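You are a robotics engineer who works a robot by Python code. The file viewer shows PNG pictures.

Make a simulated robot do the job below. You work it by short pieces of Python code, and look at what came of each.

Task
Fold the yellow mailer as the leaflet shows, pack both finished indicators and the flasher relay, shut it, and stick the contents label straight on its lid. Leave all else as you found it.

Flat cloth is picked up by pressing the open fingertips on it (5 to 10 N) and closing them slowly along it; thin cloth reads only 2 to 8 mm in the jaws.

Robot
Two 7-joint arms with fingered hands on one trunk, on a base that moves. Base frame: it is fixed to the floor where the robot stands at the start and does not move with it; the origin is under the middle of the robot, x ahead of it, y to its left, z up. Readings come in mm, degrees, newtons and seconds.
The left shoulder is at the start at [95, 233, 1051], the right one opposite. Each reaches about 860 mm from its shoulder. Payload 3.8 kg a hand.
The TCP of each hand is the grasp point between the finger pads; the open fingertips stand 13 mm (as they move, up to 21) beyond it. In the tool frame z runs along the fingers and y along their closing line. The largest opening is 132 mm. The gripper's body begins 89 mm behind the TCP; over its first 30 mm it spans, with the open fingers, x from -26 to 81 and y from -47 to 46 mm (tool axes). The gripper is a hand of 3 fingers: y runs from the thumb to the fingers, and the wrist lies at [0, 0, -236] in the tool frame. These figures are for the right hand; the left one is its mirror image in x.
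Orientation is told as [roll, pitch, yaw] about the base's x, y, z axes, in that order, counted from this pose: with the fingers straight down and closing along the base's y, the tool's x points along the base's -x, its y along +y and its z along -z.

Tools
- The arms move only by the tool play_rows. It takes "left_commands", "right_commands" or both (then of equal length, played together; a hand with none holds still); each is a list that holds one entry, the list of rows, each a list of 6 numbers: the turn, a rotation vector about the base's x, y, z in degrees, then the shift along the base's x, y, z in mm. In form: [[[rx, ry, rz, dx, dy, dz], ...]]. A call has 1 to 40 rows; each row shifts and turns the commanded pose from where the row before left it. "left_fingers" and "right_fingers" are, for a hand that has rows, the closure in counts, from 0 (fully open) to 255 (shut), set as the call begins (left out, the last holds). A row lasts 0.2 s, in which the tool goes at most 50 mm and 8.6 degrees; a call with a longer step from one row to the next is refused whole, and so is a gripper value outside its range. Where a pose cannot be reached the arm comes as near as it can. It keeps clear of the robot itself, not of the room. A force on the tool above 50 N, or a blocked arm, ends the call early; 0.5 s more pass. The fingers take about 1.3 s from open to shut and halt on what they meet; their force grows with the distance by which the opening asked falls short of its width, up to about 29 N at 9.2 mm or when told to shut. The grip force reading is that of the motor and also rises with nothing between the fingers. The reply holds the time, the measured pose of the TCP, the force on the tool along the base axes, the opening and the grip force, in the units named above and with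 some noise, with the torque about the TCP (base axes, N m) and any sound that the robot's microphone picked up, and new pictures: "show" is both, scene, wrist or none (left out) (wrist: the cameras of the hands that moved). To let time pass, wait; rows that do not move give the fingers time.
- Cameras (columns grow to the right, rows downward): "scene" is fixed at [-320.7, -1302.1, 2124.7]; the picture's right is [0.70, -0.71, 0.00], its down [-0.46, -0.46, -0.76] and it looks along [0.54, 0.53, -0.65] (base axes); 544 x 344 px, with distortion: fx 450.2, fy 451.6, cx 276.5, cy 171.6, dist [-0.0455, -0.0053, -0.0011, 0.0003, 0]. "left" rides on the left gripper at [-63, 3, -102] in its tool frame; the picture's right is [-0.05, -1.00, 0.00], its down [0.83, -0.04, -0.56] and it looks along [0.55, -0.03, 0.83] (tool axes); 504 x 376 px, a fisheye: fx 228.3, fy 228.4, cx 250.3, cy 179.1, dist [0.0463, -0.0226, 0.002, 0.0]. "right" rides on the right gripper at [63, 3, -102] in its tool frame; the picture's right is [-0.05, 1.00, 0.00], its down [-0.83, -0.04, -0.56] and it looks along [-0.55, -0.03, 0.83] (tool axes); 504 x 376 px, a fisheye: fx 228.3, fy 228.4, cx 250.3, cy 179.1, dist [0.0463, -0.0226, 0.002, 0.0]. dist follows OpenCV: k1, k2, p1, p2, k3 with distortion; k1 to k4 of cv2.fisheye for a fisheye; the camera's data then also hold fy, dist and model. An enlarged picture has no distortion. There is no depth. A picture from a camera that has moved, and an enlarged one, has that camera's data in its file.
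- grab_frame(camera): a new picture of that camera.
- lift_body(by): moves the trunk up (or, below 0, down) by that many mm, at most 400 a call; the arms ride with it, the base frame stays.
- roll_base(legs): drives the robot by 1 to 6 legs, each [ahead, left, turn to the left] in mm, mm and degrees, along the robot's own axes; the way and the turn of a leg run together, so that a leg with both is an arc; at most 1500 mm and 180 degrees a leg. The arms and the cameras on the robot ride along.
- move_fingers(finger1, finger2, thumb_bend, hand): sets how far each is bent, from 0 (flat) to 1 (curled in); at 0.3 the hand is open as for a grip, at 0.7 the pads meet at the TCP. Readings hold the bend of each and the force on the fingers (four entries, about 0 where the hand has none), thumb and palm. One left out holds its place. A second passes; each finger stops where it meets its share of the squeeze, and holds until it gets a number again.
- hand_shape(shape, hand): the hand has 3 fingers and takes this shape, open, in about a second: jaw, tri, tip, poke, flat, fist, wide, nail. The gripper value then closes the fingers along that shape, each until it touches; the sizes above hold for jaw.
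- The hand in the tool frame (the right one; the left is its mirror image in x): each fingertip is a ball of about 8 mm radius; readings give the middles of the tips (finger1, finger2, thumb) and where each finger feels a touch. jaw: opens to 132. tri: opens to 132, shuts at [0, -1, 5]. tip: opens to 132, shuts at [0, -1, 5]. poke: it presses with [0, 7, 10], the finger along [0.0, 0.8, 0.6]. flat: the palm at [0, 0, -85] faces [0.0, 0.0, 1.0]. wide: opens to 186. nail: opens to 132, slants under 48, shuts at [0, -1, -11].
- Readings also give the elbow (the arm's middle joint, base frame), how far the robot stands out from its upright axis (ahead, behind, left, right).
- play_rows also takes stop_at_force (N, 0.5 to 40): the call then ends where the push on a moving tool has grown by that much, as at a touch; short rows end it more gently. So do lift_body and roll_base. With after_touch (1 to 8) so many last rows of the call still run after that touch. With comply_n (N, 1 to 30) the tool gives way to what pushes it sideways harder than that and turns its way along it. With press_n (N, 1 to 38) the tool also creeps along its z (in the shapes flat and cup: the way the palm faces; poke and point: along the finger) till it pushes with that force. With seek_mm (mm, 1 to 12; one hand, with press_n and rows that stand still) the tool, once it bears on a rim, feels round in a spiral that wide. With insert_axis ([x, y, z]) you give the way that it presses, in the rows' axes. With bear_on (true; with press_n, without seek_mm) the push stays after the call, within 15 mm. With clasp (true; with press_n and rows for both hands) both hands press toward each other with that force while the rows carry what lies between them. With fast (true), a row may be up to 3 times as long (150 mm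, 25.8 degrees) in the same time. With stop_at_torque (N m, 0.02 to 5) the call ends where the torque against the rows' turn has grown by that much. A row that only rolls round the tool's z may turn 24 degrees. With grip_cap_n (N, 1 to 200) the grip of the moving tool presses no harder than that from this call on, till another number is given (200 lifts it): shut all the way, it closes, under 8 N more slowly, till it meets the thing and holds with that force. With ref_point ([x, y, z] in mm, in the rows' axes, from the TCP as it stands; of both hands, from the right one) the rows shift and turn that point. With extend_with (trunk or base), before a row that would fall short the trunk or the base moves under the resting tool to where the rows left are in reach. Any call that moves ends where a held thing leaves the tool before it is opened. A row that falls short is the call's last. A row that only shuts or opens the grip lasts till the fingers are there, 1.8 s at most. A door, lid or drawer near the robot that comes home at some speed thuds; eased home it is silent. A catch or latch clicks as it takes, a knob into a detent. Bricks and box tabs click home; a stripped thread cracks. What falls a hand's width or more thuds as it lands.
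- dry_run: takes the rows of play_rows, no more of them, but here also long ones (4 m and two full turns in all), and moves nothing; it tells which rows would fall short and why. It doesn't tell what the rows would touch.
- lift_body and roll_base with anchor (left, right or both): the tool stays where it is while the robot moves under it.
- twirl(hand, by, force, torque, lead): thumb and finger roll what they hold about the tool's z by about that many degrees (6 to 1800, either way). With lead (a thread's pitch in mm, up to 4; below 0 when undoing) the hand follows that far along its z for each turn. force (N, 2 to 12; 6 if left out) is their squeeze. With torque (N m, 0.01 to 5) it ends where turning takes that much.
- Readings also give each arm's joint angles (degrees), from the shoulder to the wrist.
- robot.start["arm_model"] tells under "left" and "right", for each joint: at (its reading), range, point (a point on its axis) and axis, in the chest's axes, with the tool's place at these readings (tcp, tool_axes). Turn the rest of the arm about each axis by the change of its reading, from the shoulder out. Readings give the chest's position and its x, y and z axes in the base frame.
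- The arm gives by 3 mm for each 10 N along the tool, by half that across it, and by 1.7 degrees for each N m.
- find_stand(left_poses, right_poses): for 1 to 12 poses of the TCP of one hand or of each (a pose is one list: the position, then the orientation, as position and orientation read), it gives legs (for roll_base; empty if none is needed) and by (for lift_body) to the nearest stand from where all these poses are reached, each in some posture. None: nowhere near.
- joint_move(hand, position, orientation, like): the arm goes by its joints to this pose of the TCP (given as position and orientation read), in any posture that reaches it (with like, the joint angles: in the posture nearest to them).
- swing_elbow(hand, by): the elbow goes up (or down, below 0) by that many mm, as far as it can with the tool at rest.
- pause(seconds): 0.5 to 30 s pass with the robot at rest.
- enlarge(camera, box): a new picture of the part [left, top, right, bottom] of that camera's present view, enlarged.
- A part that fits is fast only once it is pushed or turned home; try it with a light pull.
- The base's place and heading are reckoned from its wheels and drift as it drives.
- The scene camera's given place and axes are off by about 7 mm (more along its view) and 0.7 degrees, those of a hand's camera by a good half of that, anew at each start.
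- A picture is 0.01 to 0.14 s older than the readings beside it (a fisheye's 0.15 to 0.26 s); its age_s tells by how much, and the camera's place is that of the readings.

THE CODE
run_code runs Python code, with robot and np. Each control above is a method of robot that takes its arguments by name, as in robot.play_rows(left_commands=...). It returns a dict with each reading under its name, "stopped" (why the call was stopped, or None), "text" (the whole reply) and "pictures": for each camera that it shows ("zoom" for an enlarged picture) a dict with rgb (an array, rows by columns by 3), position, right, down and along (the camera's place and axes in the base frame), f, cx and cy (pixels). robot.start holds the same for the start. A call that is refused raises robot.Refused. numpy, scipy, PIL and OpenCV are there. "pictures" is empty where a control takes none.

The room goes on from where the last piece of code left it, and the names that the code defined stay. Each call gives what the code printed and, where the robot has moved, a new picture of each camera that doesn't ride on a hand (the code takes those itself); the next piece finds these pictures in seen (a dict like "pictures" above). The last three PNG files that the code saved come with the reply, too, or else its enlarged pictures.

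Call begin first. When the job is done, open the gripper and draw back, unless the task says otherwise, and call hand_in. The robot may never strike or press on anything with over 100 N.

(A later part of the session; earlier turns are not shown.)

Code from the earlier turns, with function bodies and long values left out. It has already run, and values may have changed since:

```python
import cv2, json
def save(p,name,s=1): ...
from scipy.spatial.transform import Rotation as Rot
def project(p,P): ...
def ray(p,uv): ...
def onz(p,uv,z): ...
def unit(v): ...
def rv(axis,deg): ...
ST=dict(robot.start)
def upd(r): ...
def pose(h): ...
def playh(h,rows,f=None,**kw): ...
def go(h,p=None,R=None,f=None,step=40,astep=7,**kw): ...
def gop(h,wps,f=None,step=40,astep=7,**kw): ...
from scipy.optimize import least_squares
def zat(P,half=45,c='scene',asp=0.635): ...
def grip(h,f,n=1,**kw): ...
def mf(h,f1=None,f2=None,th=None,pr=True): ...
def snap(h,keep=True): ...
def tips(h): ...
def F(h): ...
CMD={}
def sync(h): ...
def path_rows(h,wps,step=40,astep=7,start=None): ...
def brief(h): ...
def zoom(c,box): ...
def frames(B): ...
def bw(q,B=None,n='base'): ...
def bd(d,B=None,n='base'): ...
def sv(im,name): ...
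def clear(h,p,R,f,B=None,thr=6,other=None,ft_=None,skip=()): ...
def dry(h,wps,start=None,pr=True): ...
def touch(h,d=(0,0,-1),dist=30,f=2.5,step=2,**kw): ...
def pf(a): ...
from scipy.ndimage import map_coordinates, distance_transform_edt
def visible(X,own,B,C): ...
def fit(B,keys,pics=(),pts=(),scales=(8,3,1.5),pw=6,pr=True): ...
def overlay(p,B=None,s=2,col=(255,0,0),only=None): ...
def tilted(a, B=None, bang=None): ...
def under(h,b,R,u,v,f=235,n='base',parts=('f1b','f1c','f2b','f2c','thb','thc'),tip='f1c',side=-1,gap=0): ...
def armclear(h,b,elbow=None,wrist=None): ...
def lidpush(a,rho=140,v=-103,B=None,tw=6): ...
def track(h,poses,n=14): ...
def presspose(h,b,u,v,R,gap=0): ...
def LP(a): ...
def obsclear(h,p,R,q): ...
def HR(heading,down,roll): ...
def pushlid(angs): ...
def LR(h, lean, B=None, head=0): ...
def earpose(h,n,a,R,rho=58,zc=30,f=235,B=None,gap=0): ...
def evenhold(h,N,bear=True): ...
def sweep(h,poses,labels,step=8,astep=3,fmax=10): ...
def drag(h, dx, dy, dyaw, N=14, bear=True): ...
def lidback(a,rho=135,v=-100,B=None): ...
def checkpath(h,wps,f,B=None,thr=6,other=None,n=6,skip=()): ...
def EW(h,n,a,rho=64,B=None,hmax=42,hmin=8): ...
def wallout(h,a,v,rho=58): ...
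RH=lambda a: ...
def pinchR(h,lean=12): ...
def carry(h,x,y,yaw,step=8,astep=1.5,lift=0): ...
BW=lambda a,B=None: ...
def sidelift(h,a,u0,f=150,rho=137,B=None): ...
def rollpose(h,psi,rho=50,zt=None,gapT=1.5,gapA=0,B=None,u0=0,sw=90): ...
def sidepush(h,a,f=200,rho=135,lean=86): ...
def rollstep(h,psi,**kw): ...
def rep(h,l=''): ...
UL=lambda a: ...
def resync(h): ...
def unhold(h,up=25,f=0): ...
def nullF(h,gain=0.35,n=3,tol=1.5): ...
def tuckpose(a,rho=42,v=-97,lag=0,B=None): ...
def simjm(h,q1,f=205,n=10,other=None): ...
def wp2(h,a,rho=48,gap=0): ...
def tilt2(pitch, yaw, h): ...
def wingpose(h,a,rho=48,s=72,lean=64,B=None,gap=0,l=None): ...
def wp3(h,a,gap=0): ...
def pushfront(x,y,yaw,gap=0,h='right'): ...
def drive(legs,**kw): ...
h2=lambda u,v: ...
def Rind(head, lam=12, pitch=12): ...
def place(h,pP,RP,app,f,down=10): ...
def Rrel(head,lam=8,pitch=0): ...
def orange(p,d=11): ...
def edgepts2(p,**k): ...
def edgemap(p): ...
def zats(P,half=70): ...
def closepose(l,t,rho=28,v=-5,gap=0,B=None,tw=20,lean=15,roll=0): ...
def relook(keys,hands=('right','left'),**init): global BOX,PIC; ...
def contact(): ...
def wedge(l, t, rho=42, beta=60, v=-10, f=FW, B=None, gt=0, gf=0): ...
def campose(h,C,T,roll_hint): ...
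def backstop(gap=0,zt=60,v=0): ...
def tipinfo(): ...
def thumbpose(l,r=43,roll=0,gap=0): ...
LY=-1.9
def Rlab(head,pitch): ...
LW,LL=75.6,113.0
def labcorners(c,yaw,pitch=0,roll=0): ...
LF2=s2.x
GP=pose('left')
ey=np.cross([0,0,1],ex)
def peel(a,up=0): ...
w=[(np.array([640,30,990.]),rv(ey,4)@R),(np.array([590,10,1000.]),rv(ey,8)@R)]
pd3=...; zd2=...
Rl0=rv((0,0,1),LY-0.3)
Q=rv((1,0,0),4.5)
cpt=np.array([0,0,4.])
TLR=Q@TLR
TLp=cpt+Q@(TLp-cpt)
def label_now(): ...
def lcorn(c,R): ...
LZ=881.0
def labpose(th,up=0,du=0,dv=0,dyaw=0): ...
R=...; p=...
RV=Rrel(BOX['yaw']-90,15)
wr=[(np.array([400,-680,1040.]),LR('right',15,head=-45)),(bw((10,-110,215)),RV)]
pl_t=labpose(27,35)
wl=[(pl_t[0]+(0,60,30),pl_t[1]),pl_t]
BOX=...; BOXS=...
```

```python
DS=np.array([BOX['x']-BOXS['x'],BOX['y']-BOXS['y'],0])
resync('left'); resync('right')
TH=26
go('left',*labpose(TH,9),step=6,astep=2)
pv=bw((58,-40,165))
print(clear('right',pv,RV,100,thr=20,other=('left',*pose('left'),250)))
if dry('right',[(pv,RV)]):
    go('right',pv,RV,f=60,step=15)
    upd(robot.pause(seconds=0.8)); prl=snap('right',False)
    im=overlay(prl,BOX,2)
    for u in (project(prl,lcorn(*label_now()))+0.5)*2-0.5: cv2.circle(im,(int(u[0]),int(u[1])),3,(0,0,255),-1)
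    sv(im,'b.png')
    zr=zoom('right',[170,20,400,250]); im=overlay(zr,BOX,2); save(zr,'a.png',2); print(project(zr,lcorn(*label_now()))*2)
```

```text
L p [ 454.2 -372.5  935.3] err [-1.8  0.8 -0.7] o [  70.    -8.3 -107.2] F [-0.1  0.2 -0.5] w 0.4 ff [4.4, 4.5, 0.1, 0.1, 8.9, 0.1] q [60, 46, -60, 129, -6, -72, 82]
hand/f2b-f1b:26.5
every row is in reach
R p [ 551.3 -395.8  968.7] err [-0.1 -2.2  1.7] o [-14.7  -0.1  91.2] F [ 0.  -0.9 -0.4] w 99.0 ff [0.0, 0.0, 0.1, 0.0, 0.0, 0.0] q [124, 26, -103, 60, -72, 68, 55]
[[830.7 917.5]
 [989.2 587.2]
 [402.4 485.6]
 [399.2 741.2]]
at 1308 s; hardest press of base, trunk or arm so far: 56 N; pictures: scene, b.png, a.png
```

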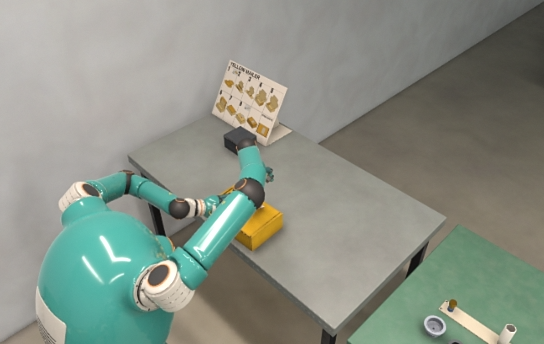

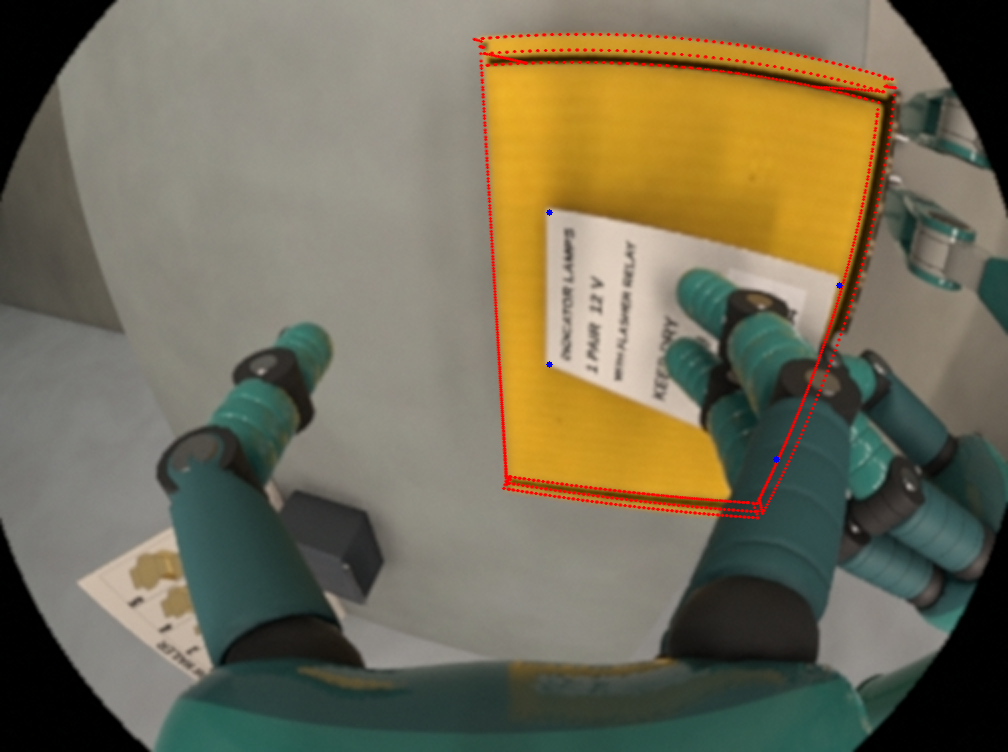

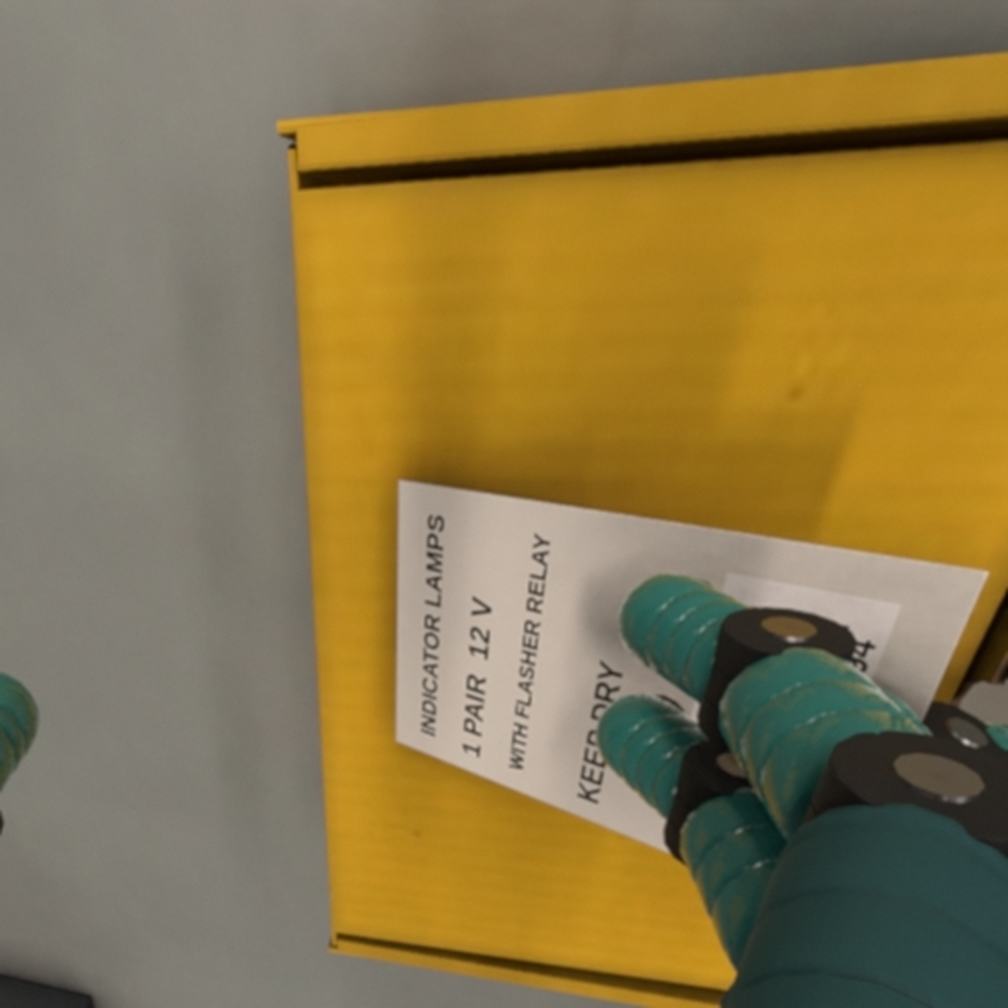

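```python
zl=zoom('left',[200,60,320,240]); save(zl,'a.png',2); print(zl['rgb'].shape,project(zl,lcorn(*label_now()))*2)
for nm,uv in (('lidBR',(299,189)),('lidBL',(337,932)),('lidR2',(1000,143)),('back1',(292,190)),('back2',(330,920))):
    X=onz(zr,h2(*uv),LZ-0.5); Tb=frames(BOX)['base']; print(nm,(Tb[0].T@(X-Tb[1])).round(1))
```

```text
(504, 504, 3) [[ 382.5 1019.3]
 [ 447.7  192.4]
 [ 482.4  297.2]
 [ 446.3  710.1]]
lidBR [  79.9 -117.    78.5]
lidBL [ 80.1 119.5  78.5]
lidR2 [ -49.1 -116.2   78.5]
back1 [  81.4 -116.9   78.5]
back2 [ 82.7 113.2  78.5]
at 1308 s; hardest press of base, trunk or arm so far: 56 N; pictures: a.png
```

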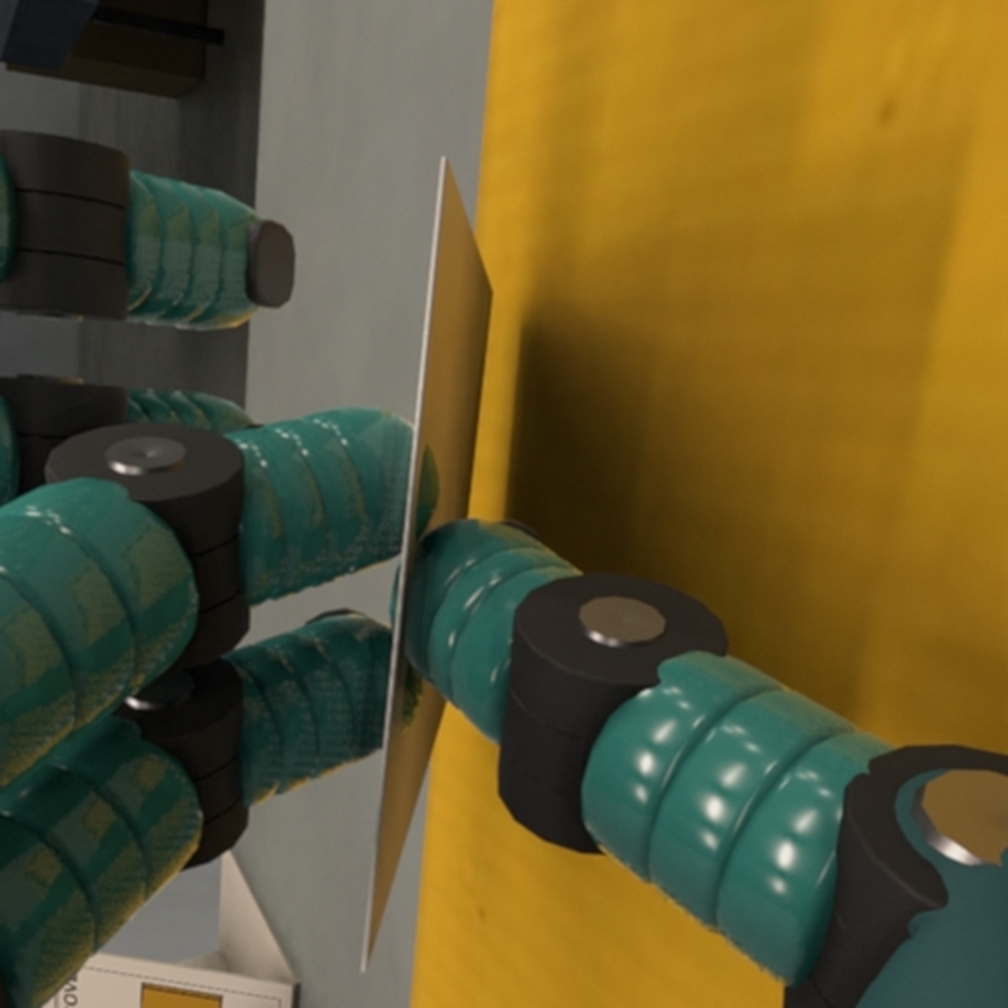

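```python
c0,Rl_=label_now(); e0=Rot.from_matrix(Rl_).as_euler('xyz',degrees=True)
def resl(x):
    R=Rot.from_euler('xyz',x[3:6],degrees=True).as_matrix(); K=np.array([(0,x[7]/2,0),(0,-x[7]/2,0),(x[6],-x[7]/2,0),(x[6],x[7]/2,0)])@R.T+x[:3]
    o=[]
    for k,uv in ((1,(989,572)),(2,(398,479)),(3,(395,741))): o+=list(project(zr,K[k]+x[8:11])-h2(*uv))
    for k,uv in ((1,(444,157)),(0,(364,971)),(2,(492,292))): o+=list((project(zl,K[k])-h2(*uv))*0.6)
    a,b=project(zr,K[[0,3]]+x[8:11]); n=unit(np.array([-(b-a)[1],(b-a)[0]])); o.append((np.array(h2(670,853))-a)@n)
    a,b=project(zr,K[[0,1]]+x[8:11]); n=unit(np.array([-(b-a)[1],(b-a)[0]])); o.append((np.array(h2(938,701))-a)@n)
    return np.r_[o,(x[6]-114)*0.7,(x[7]-76)*1.0,x[8:11]*0.5]
s=least_squares(resl,np.r_[c0,e0,113,75.6,0,0,0]); print(c0,e0); print(s.x,np.abs(s.fun).max())
R=Rot.from_euler('xyz',s.x[3:6],degrees=True).as_matrix(); K=np.array([(0,s.x[7]/2,0),(0,-s.x[7]/2,0),(s.x[6],-s.x[7]/2,0),(s.x[6],s.x[7]/2,0)])@R.T+s.x[:3]+s.x[8:11]
print(((K-Tb[1])@Tb[0]).round(1))
```

```text
[ 446.4 -373.8  939.4] [ 0.1 25.9  0.7]
[ 450.1 -377.2  939.5    1.9   27.     1.8  113.9   75.5   -2.2    0.3    2.6] 1.8455290688498633
[[-45.6  15.5 141.2]
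 [-45.2 -60.  139. ]
 [ 56.3 -57.9  87.2]
 [ 55.9  17.6  89.4]]
at 1308 s; hardest press of base, trunk or arm so far: 56 N; pictures: none, as the robot has not moved
```

```python
p,R=pose('left'); TLR=R.T@Rot.from_euler('xyz',s.x[3:6],degrees=True).as_matrix(); TLp=R.T@(s.x[:3]-p); LL=114; LW=75.6
resync('left')
kw=dict(du=0.5,dv=0.5,dyaw=-0.35)
for up in (4,1,-2):
    playh('left',path_rows('left',[labpose(26,up,**kw)],2,1)+[[0]*6]*3,quiet=True)
    upd(robot.pause(seconds=0.5)); c,Rl_=label_now()
    print(up,F('left'),ST['left_finger forces'],((lcorn(c,Rl_)-Tb[1])@Tb[0]).round(1).tolist())
zl=zoom('left',[200,60,320,240]); save(zl,'a.png',2); print(project(zl,lcorn(*label_now()))*2)
zr=zoom('right',[170,20,400,250]); save(zr,'b.png',2)
print(clear('left',*pose('left'),250,thr=20))
```

```text
4 [-0.1  0.1  0.3] [4.3, 4.1, 0.1, 0.0, 8.4, 0.1] [[-44.8, 17.4, 134.0], [-45.5, -58.2, 134.1], [56.9, -59.2, 83.8], [57.6, 16.4, 83.8]]
1 [ 0.  -0.2 -0.2] [4.3, 4.1, 0.0, 0.0, 8.4, 0.0] [[-43.7, 18.7, 129.8], [-44.5, -56.9, 129.9], [57.9, -57.9, 79.6], [58.6, 17.7, 79.6]]
-2 [-0.  -0.2  0.1] [4.4, 4.2, 0.0, 0.0, 8.6, 0.1] [[-43.8, 19.7, 127.9], [-44.5, -55.9, 128.0], [57.8, -56.9, 77.7], [58.5, 18.7, 77.7]]
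[[333.2 960.4]
 [408.6 159.1]
 [474.4 292.2]
 [430.5 694.7]]
f/tha:9.4 f/thb:10.4 l/tha:12.1 l/thb:13.1 t/tha:12.1 t/thb:13.1
at 1313 s; hardest press of base, trunk or arm so far: 56 N; pictures: scene, a.png, b.png
```

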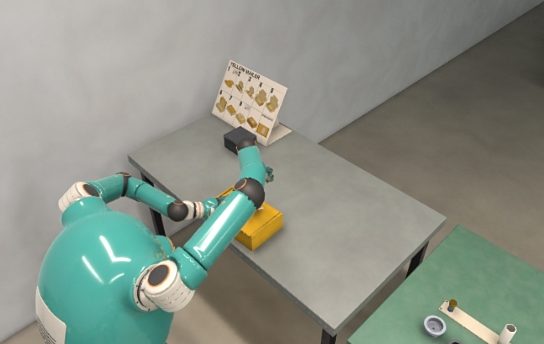

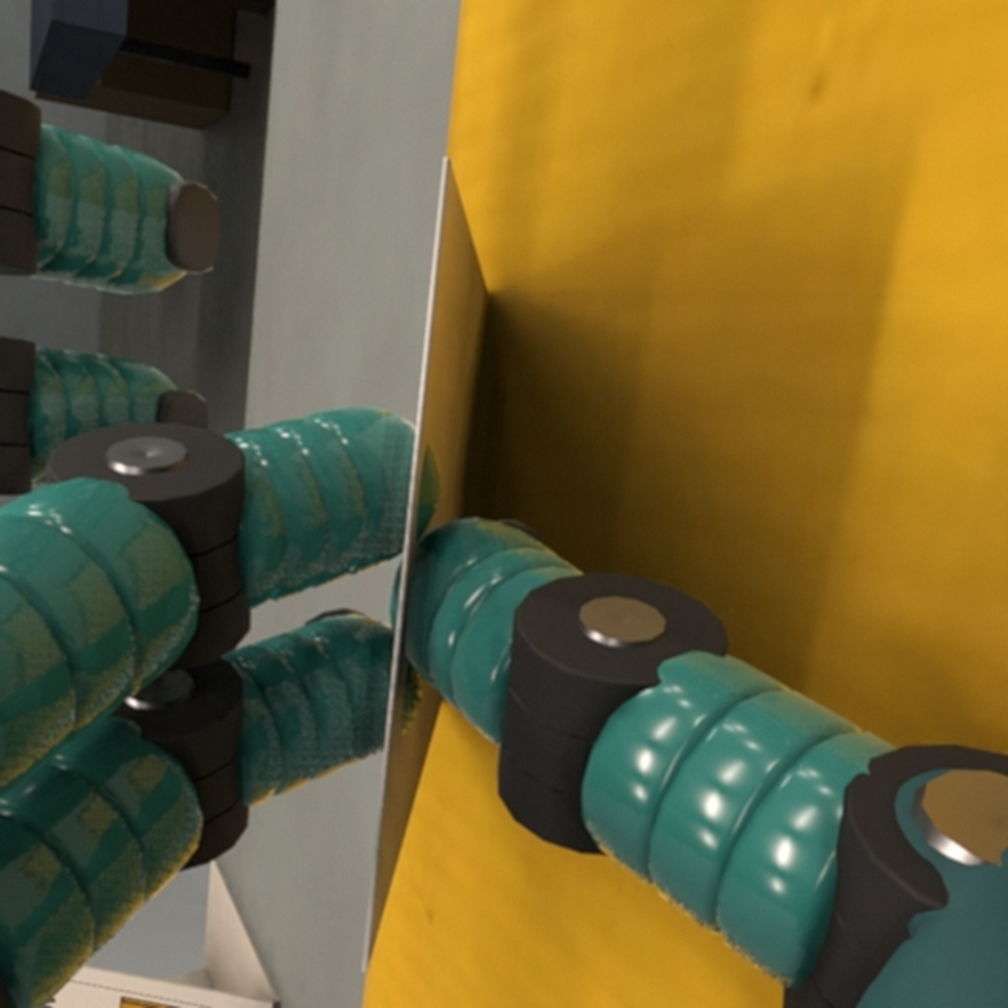

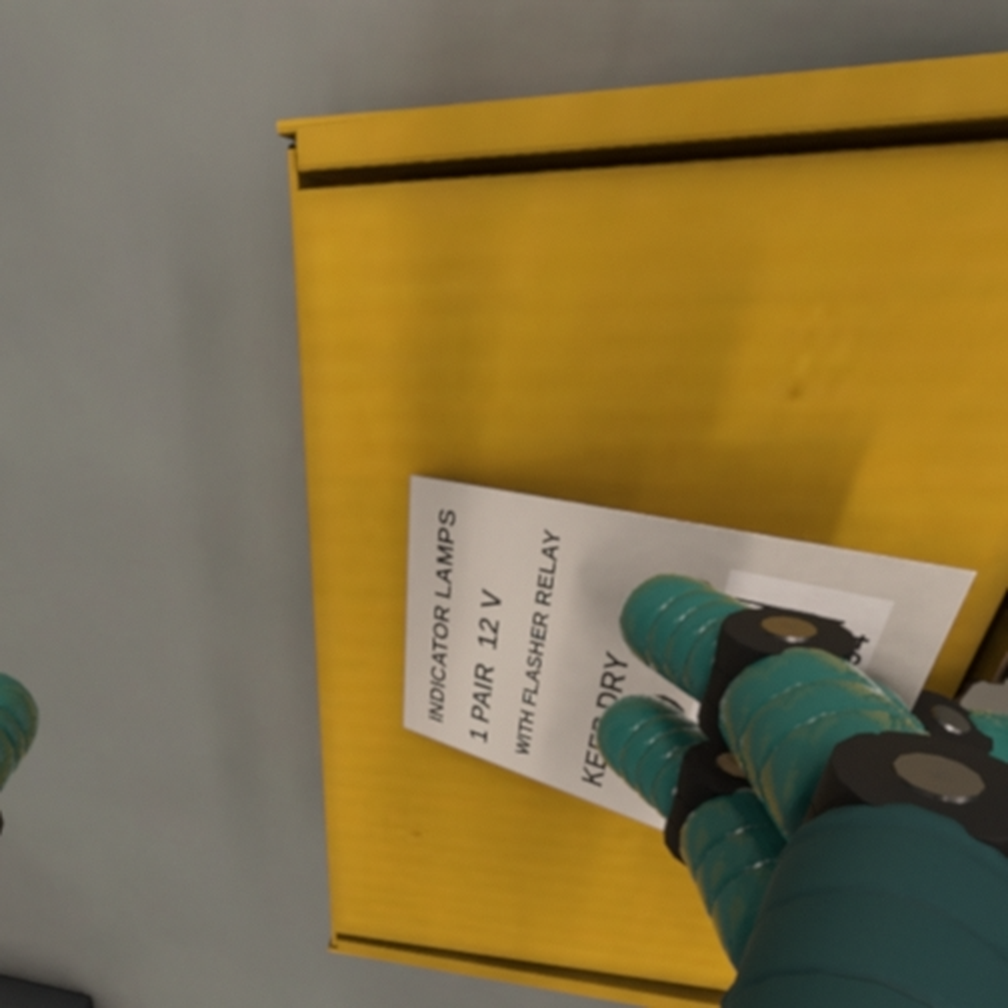

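```python
def inbox(X): return Tb[0].T@(X-Tb[1])
P={nm:inbox(onz(zr,h2(*uv),LZ-0.3)) for nm,uv in (('BR',(411,475)),('BL',(403,727)),('lidBR',(299,189)),('lidBL',(337,932)),('back1',(292,190)),('back2',(330,920)),('lidR2',(1000,143)))}
for k,v in P.items(): print(k,v.round(1))
ang=lambda a,b: np.degrees(np.arctan2(-(b-a)[0],(b-a)[1]))
print('label edge',ang(P['BR'],P['BL']),'lid edge',ang(P['back1'],P['back2']),ang(P['lidBR'],P['lidBL']))
# near corner: on its ray, at the label's length from the far corner
from scipy.optimize import brentq
d=ray(zr,h2(976,572)); Xb=onz(zr,h2(411,475),LZ-0.3)
ts=np.arange(80,260,0.25); dist=np.linalg.norm(zr['position']+ts[:,None]*d-Xb,axis=1); k=np.where(np.diff(np.sign(dist-114)))[0]
print([inbox(zr['position']+ts[i]*d).round(1) for i in k], dist.min())
```

```text
BR [ 54.3 -56.8  78.7]
BL [55.3 19.8 78.7]
lidBR [  79.8 -116.9   78.7]
lidBL [ 80.1 119.3  78.7]
back1 [  81.4 -116.8   78.7]
back2 [ 82.6 113.1  78.7]
lidR2 [ -49.  -116.1   78.7]
label edge -0.7564823355190581 lid edge -0.31945840163537803 -0.07220329272146646
[] 114.26910567420111
at 1313 s; hardest press of base, trunk or arm so far: 56 N; pictures: none, as the robot has not moved
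```

```python
print({k:v for k,v in ST.items() if k.startswith('left') and ('bend' in k or 'tip' in k or 'finger' in k)})
pS,RS=CMD['left']; V=bd((0,1,0)); U=bd((1,0,0))
tt=np.array(ST['left_fingertips'][2]); Cth=pS+RS@tt; far=bw((56.5,-19,0)); far[2]=LZ
rel=Cth-far; rad=np.hypot(rel@U,rel[2]); a0=np.degrees(np.arctan2(rel[2],-rel@U)); print(rad,a0,inbox(Cth))
def lower(da,dp,back=0):
    C=far+rv(V,-da)@rel-U*back; R=rv(V,dp)@RS
    return C-R@tt,R
for da,dp in ((0,0),(3,7),(6,13),(9,18),(12,23),(14,27),(15,30)):
    p,R=lower(da,dp); print(da,dp,p,inbox(p+R@tt).round(1),clear('left',p,R,215,thr=12,ft_=246,other=('right',*pose('right'),60)))
dry('left',[lower(6,13),lower(14,27),lower(14,27,25)])
```

```text
{'left_bend': [0.71, 0.71, 0.71], 'left_finger forces': [4.4, 4.2, 0.0, 0.0, 8.6, 0.1], 'left_fingertips': [[-12.2, 6.4, 5.1], [10.9, 6.5, 4.6], [-0.4, -5.9, 3.0]]}
103.77751368837629 21.45066572029566 [-40.1 -16.  117. ]
0 0 [ 452.6 -368.9  925.3] [-40.1 -16.  117. ] f/tha:8 f/thb:9 l/tha:11.2 t/tha:11.2 hand/f1c-f2b:21.8
3 7 [ 451.6 -369.   920.2] [-41.9 -16.  111.8] f/tha:10.1 f/thb:11.1 hand/f1b-f2b:20.7
6 13 [ 450.6 -369.   915. ] [-43.5 -16.  106.6] f/tha:11.5 f/thb:11.6 hand/f1b-f2b:20.8
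9 18 [ 449.9 -369.   909.6] [-44.8 -16.  101.4] f/tha:12 f/thb:10.6 hand/f1b-f2c:21.2
12 23 [ 449.4 -369.   904.1] [-45.9 -16.   96. ] f/thb:9.1 l/thb:9.8 l/thc:10.3 t/thb:10.4 hand/f1b-f2c:21.4
14 27 [ 449.3 -369.   900.4] [-46.4 -16.   92.5] f/thb:8.4 l/thb:7.7 l/thc:7.4 t/thb:9.1 hand/f1b-f2c:21.7
15 30 [ 449.4 -369.   898.4] [-46.6 -16.   90.7] f/thb:8.5 l/thb:7 l/thc:5.6 t/thb:9 hand/f1b-f2c:21.2
every row is in reach
at 1313 s; hardest press of base, trunk or arm so far: 56 N; pictures: scene
```

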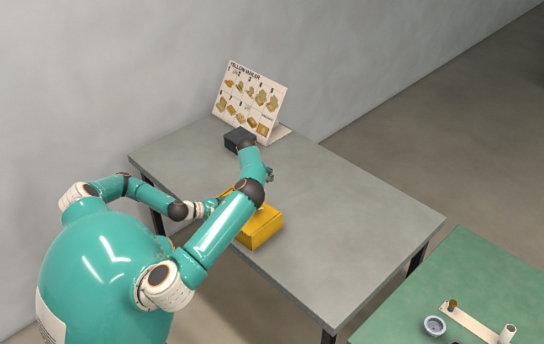

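```python
go('right',CMD['right'][0]+(10,0,8),None,step=10)
try: mf('left',0.61,0.61,0.70)
except Exception as e: print(e)
print(ST['stopped'],ST['left_finger forces'])
upd(robot.pause(seconds=0.6))
zl=zoom('left',[200,60,320,240]); save(zl,'a.png',2)
zr=zoom('right',[170,20,400,250]); save(zr,'b.png',2)
```

```text
R p [ 560.1 -393.1  976.7] err [-1.3  0.5  1.7] o [-14.7  -0.2  91.2] F [-0.4  0.3 -0.5] w 99.0 ff [0.0, 0.0, 0.0, 0.0, 0.0, 0.0] q [123, 24, -103, 56, -71, 69, 52]
(0.61, 0.61, 0.7) [[-11.9, 18.8, 4.5], [12.3, 20.5, 5.3], [0.4, -8.3, 3.9]] [0.64, 0.63, 0.7] 0.0
None [0.1, 0.0, 0.0, 0.1, 0.0, 0.0]
at 1316 s; hardest press of base, trunk or arm so far: 56 N; pictures: scene, a.png, b.png
```

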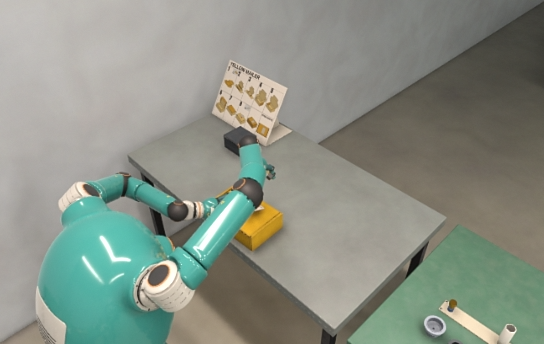

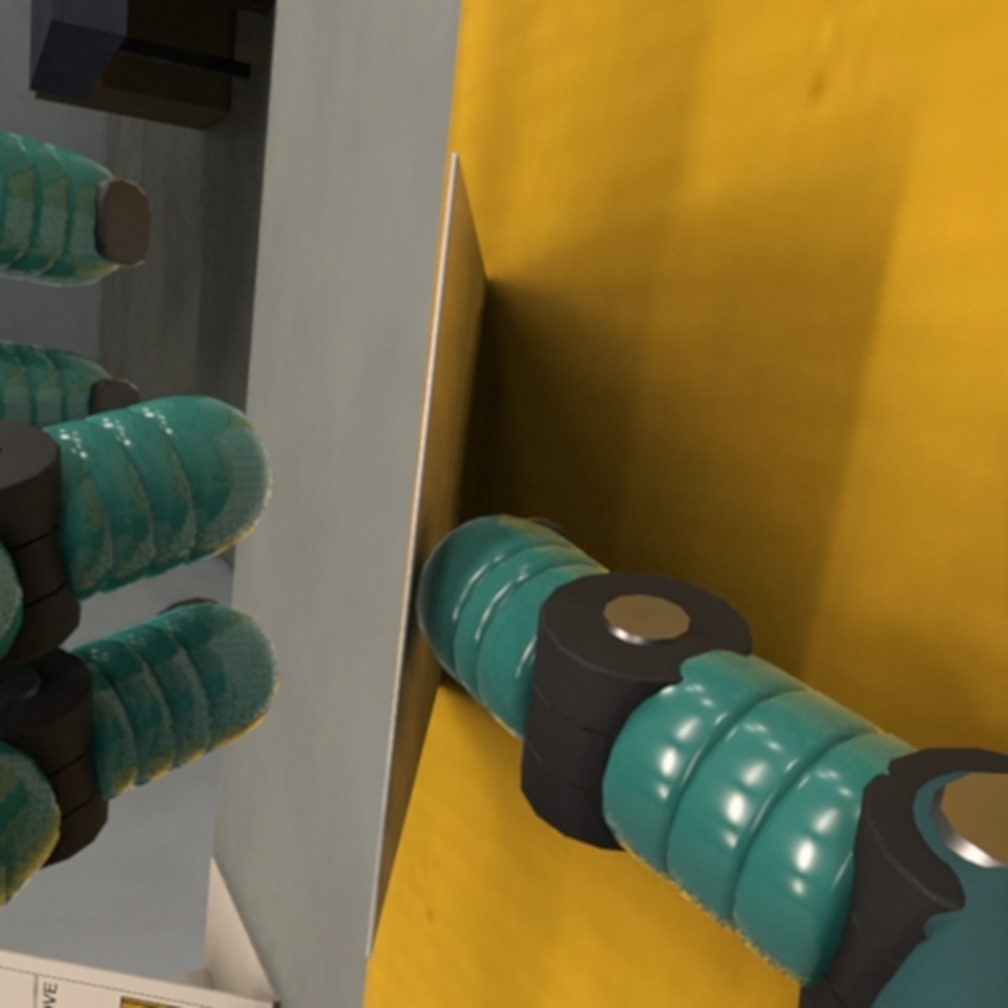

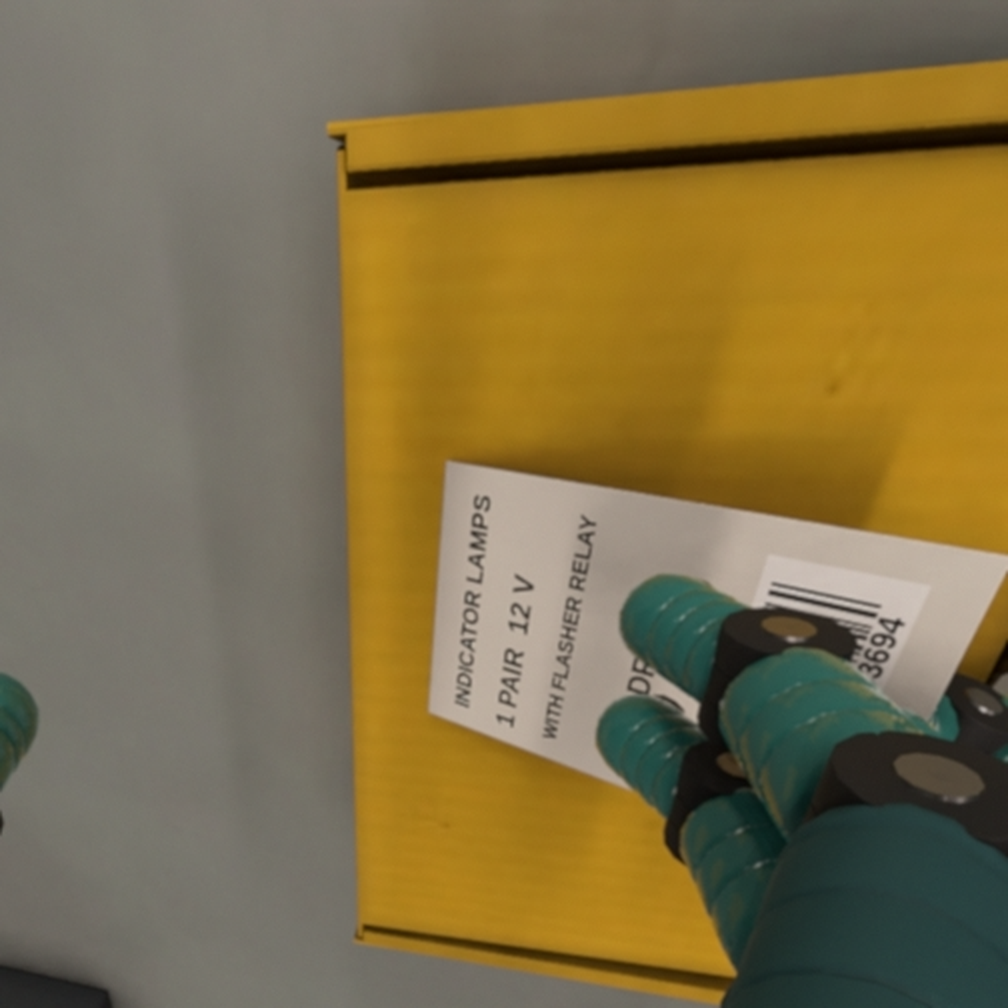

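```python
tt=np.array(ST['left_fingertips'][2]); Cth=pS+RS@tt; rel=Cth-far
def lower(da,dp,back=0):
    Q=rv(V,-da); C=far+Q@rel+Q@unit(rel-V*(rel@V))*8*np.radians(da+dp)*0.9-U*back; R=rv(V,dp)@RS
    return C-R@tt,R
ws=[lower(*a) for a in ((3,6),(6,11),(9,16),(12.5,22))]
for p,R in ws: print(inbox(p+R@tt).round(1),clear('left',p,R,200,thr=10,ft_=240))
playh('left',path_rows('left',ws,2,1.5)+[[0]*6]*2,stop_at_force=3)
upd(robot.pause(seconds=0.6))
zl=zoom('left',[170,60,350,240]); save(zl,'a.png',2)
zr=zoom('right',[190,20,420,250]); save(zr,'b.png',2)
```

```text
[-42.7 -15.7 109.5] f/tha:8.9 f/thb:9.8
[-45.1 -15.7 104.5] f/thb:9.8
[-47.3 -15.7  99.4] f/thb:8.8
[-49.5 -15.7  93.2] f/thb:6.9 l/thb:8 l/thc:8.5 t/thb:8.3
L p [ 447.3 -367.8  903.7] err [ 0.9  1.2 -0.1] o [  49.3  -15.8 -103.3] F [ 0.1 -0.  -0.1] w 18.7 ff [0.0, 0.0, 0.0, 0.1, 0.0, 0.1] q [64, 49, -56, 126, 23, -72, 81]
at 1320 s; hardest press of base, trunk or arm so far: 56 N; pictures: scene, a.png, b.png
```

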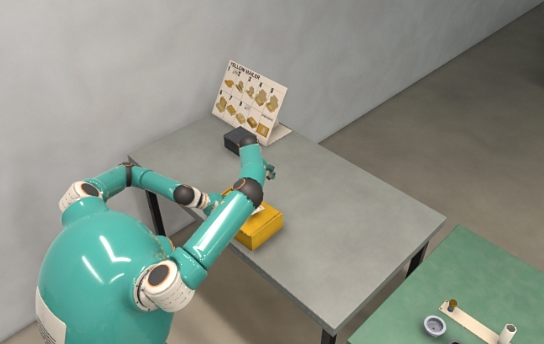

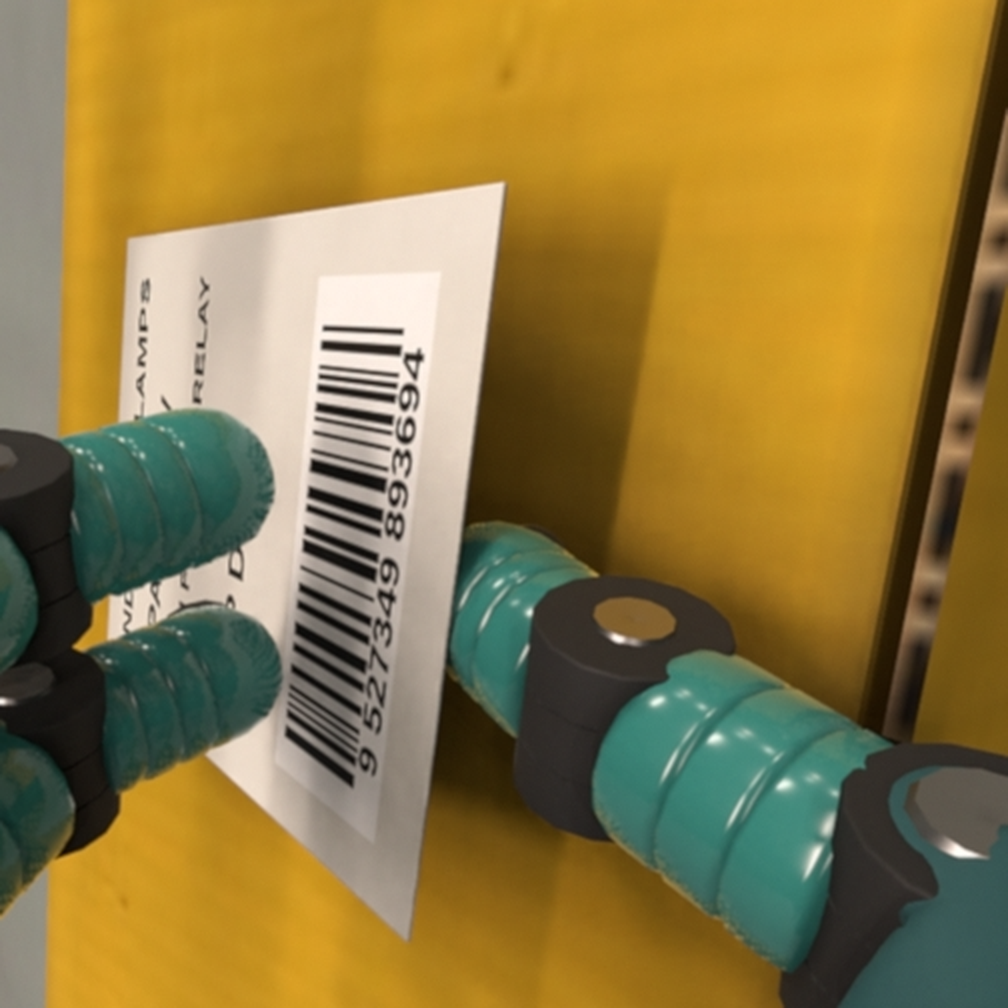

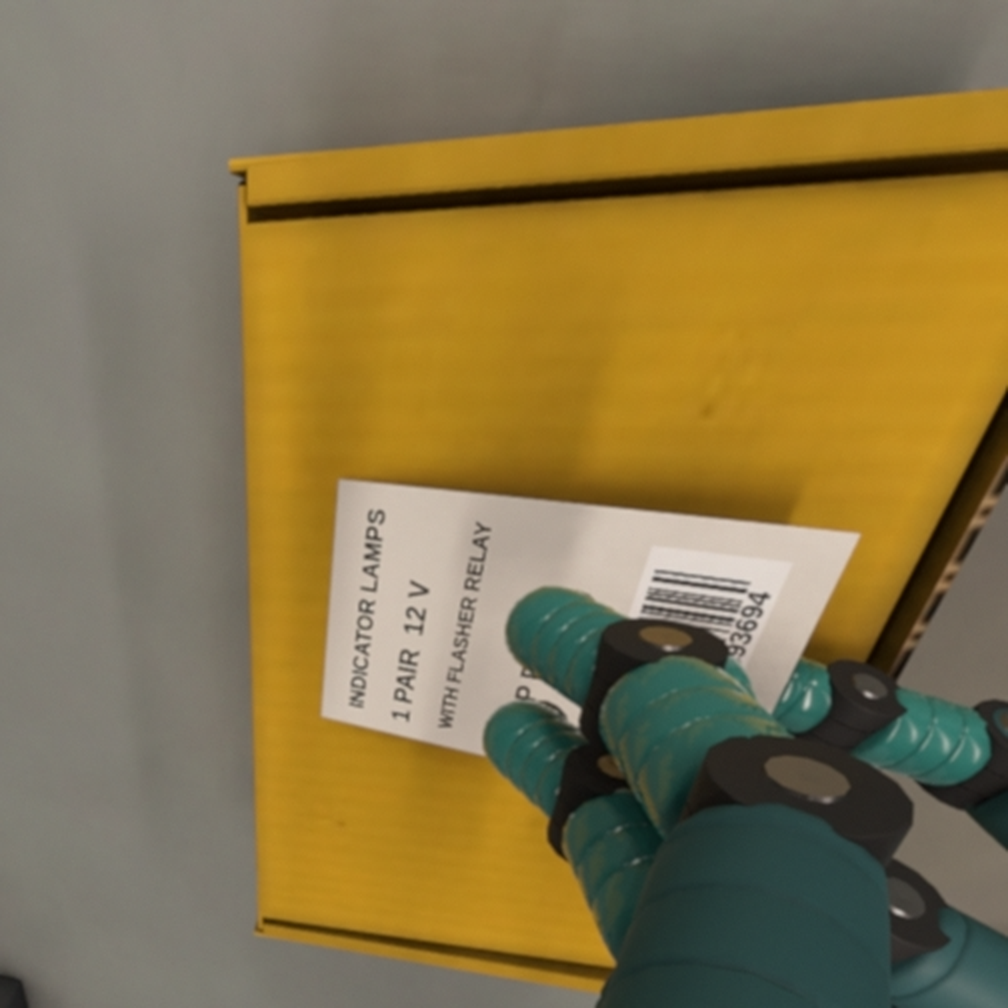

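```python
P={nm:inbox(onz(zr,h2(*uv),LZ-0.3)) for nm,uv in (('BR',(339,479)),('BL',(321,717)),('lidBR',(248,222)),('lidBL',(263,918)),('back1',(241,222)),('back2',(257,910)))}
for k,v in P.items(): print(k,v.round(1))
print('label edge',ang(P['BR'],P['BL']),'lid edge',ang(P['back1'],P['back2']),ang(P['lidBR'],P['lidBL']))
resync('right')
RN=Rrel(BOX['yaw']-90,12)
ft=np.array(ST['right_fingertips']); fm=ft[:2].mean(0); print(ft)
uc=(P['BR'][0]+P['BL'][0])/2-8; vc=(P['BR'][1]+P['BL'][1])/2
Cpin=bw((uc,vc,0)); Cpin[2]=LZ+3+8.5
pN=Cpin-RN@fm
print(pN,clear('right',pN,RN,60,thr=8,other=('left',*pose('left'),210)))
if dry('right',[(pN+(0,0,30),RN),(pN,RN)]) and abs(ang(P['BR'],P['BL']))<2.5:
    gop('right',[(pN+(0,0,35),RN),(pN+(0,0,7),RN)],step=12)
    touch('right',dist=12,f=1.5,step=1)
    print([inbox(t).round(1) for t in tips('right')])
    upd(robot.pause(seconds=0.5)); brief('right'); brief('left')
    pr=snap('right',False); save(pr,'b.png',2)
```

```text
BR [ 57.4 -59.7  78.7]
BL [60.  16.7 78.7]
lidBR [  81.  -117.3   78.7]
lidBL [ 81.3 118.9  78.7]
back1 [  82.6 -117.4   78.7]
back2 [ 83.8 114.6  78.7]
label edge -1.9442739134808378 lid edge -0.2751251997831868 -0.07362328013711265
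[[ 12.2  57.7   5.2]
 [-12.3  58.    6.7]
 [ -0.2 -59.3   3.4]]
[ 599.2 -374.6  910.3] l/f1c:5.1 l/f2c:5.1
right hand would fall short: row 1, 2 (row 1: the arm is stretched; short by 4.0 mm and 0.0 degrees; the last pose is in reach with the trunk moved by -50.0 mm; with extend_with the robot looks for a place from which the rows are in reach)
at 1321 s; hardest press of base, trunk or arm so far: 56 N; pictures: scene
```

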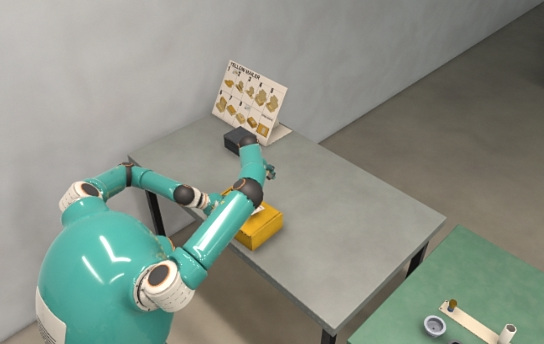

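```python
def edgefit(p,a,b,half=7,n=24):
    # sub-pixel line through the strongest edge between two rough points (picture pixels)
    g=cv2.GaussianBlur(p['rgb'][...,2].astype(np.float32),(0,0),0.8); a=np.array(a,float); b=np.array(b,float)
    d=unit(b-a); nn=np.array([-d[1],d[0]]); out=[]
    for t in np.linspace(0.08,0.92,n):
        ss=np.arange(-half,half+0.01,0.25); q=a+(b-a)*t+ss[:,None]*nn
        v=map_coordinates(g,[q[:,1],q[:,0]],order=3,mode='nearest'); dv=np.abs(np.gradient(v)); w=np.where(dv>0.6*dv.max(),dv,0)
        out.append(a+(b-a)*t+nn*(w@ss)/w.sum())
    return np.array(out)
def linebox(p,a,b,z=None,**k):
    X=np.array([inbox(onz(p,u,z or LZ-0.3)) for u in edgefit(p,a,b,**k)])[:,:2]; c=X.mean(0); d=np.linalg.svd(X-c)[2][0]
    if abs(d[1])>abs(d[0]): d*=np.sign(d[1]); an=np.degrees(np.arctan2(-d[0],d[1]))
    else: d*=np.sign(d[0]); an=np.degrees(np.arctan2(d[1],d[0]))
    return c.round(1),round(an,2),round(float(np.std((X-c)@np.array([-d[1],d[0]]))),2)
def meas(zr):
    print('label far',linebox(zr,h2(339,479),h2(321,717),half=9),'lid back',linebox(zr,h2(241,230),h2(257,910),half=4))
meas(zr)
resync('left'); p,R=CMD['left']
playh('left',path_rows('left',[(p-V*3.0-U*1.5,R)],1,1)+[[0]*6]*3)
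upd(robot.pause(seconds=0.6))
zr=zoom('right',[190,20,420,250]); save(zr,'b.png',2); meas(zr)
```

```text
label far (array([ 58.9, -24.4]), np.float64(-1.95), 0.03) lid back (array([ 83.3, -25. ]), np.float64(-0.09), 0.05)
L p [ 445.  -372.5  905.2] err [-0.7 -1.6  1.6] o [  49.4  -15.9 -103.4] F [-0.1  0.1 -0.1] w 18.7 ff [0.0, 0.0, 0.0, 0.0, 0.1, 0.1] q [64, 48, -56, 126, 23, -73, 82]
label far (array([ 58.4, -24.4]), np.float64(-0.49), 0.03) lid back (array([ 83.3, -25. ]), np.float64(-0.08), 0.05)
at 1323 s; hardest press of base, trunk or arm so far: 56 N; pictures: scene, b.png
```

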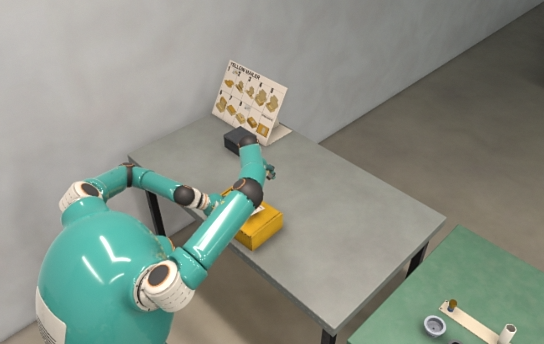

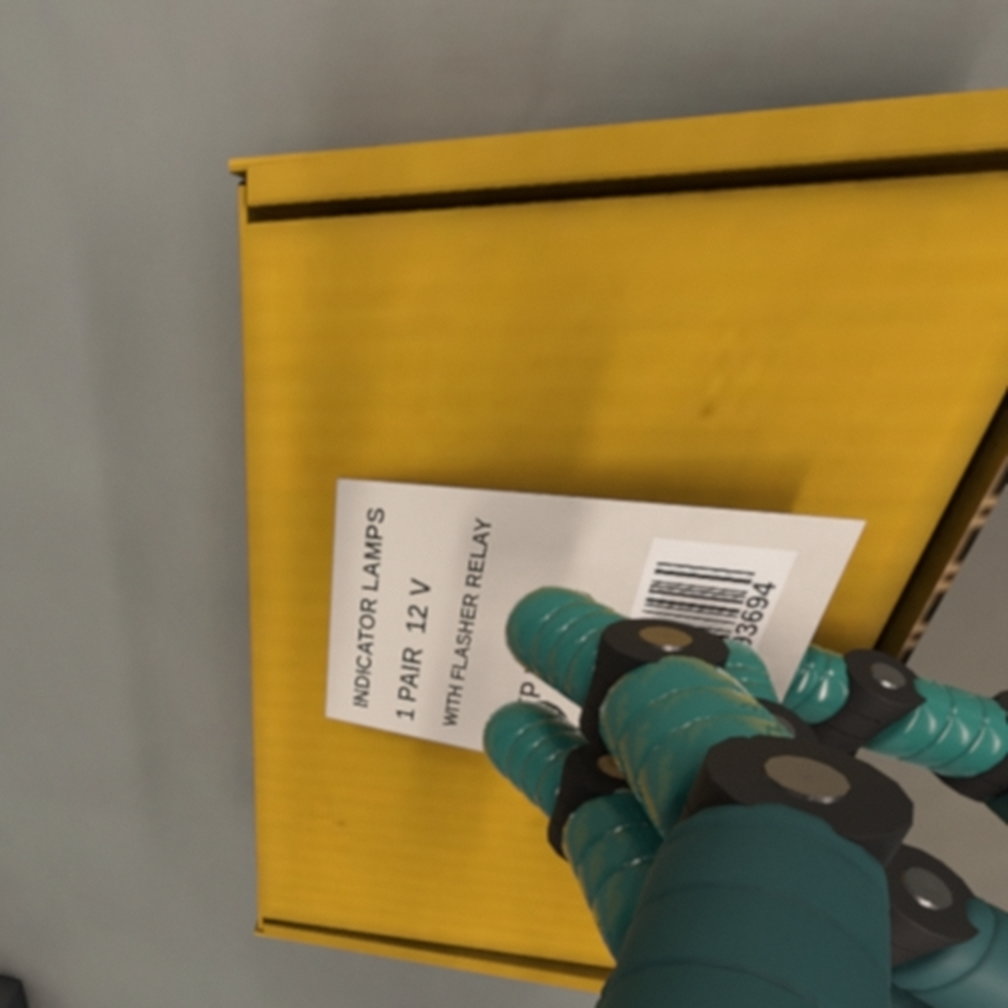

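```python
grip('right',125,n=2); upd(robot.pause(seconds=0.5))
RN=Rrel(BOX['yaw']-90,15)
ft=np.array(ST['right_fingertips']); fm=ft[:2].mean(0); print(ft)
Cpin=bw((58.4-8,-21.5,0)); Cpin[2]=LZ+2+8.5
pN=Cpin-RN@fm
print(pN,clear('right',pN,RN,125,thr=8,other=('left',*pose('left'),210)))
if dry('right',[(pN+(0,0,30),RN),(pN-(0,0,6),RN)]):
    gop('right',[(pN+(0,0,35),RN),(pN+(0,0,8),RN)],step=12)
    touch('right',dist=13,f=1.5,step=1)
    upd(robot.pause(seconds=0.5)); brief('right'); brief('left')
    print([inbox(t).round(1) for t in tips('right')])
    pr=snap('right',False); save(pr,'b.png',2)
    zl=zoom('left',[170,60,350,240]); save(zl,'a.png',2)
```

```text
R p [ 560.1 -393.4  976.6] err [0. 0. 0.] o [-14.8  -0.1  91.1] F [ 0.1 -0.1  0.1] w 66.1 ff [0.1, 0.1, 0.0, 0.0, 0.1, 0.0] q [123, 24, -103, 56, -71, 69, 52]
[[ 11.9  41.7   4.5]
 [-12.2  41.1   4.8]
 [  0.  -42.3   3.1]]
[ 582.4 -374.9  906.7] l/f1c:3.2 l/f2c:3.2 hand/f2a-f2b:37.3
every row is in reach
R p [ 583.7 -374.9  914.4] err [ 1.3 -0.  -0.3] o [-15.1   0.2  90.6] F [ 0.3 -0.4  0.1] w 66.7 ff [0.1, 0.0, 0.1, 0.1, 0.0, 0.0] q [116, 14, -103, 40, -73, 67, 47]
touch: stopped in row 10 (right hand)
R p [ 582.9 -375.2  907.2] err [0. 0. 0.] o [-15.2   0.2  90.6] F [-0.9  0.1  0.4] w 66.3 ff [0.2, 0.1, 0.0, 0.0, 0.0, 0.0] q [116, 14, -103, 40, -73, 66, 47]
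R p [ 583.1 -375.2  907.3] err [0.2 0.  0.1] o [-15.2   0.2  90.6] F [0.2 0.  0.5] w 66.1 ff [0.1, 0.1, 0.0, 0.0, 0.0, 0.0] q [116, 14, -104, 40, -73, 66, 47]
L p [ 445.1 -372.4  905.1] err [-0.6 -1.5  1.5] o [  49.4  -15.9 -103.4] F [-0.2  0.  -0.1] w 18.7 ff [0.0, 0.1, 0.0, 0.0, 0.0, 0.1] q [64, 48, -56, 126, 23, -73, 82]
[array([ 50.8, -33.9,  90.1]), array([51.5, -9.8, 89.8]), array([131.5, -22. , 113.4])]
at 1331 s; hardest press of base, trunk or arm so far: 56 N; pictures: scene, b.png, a.png
```

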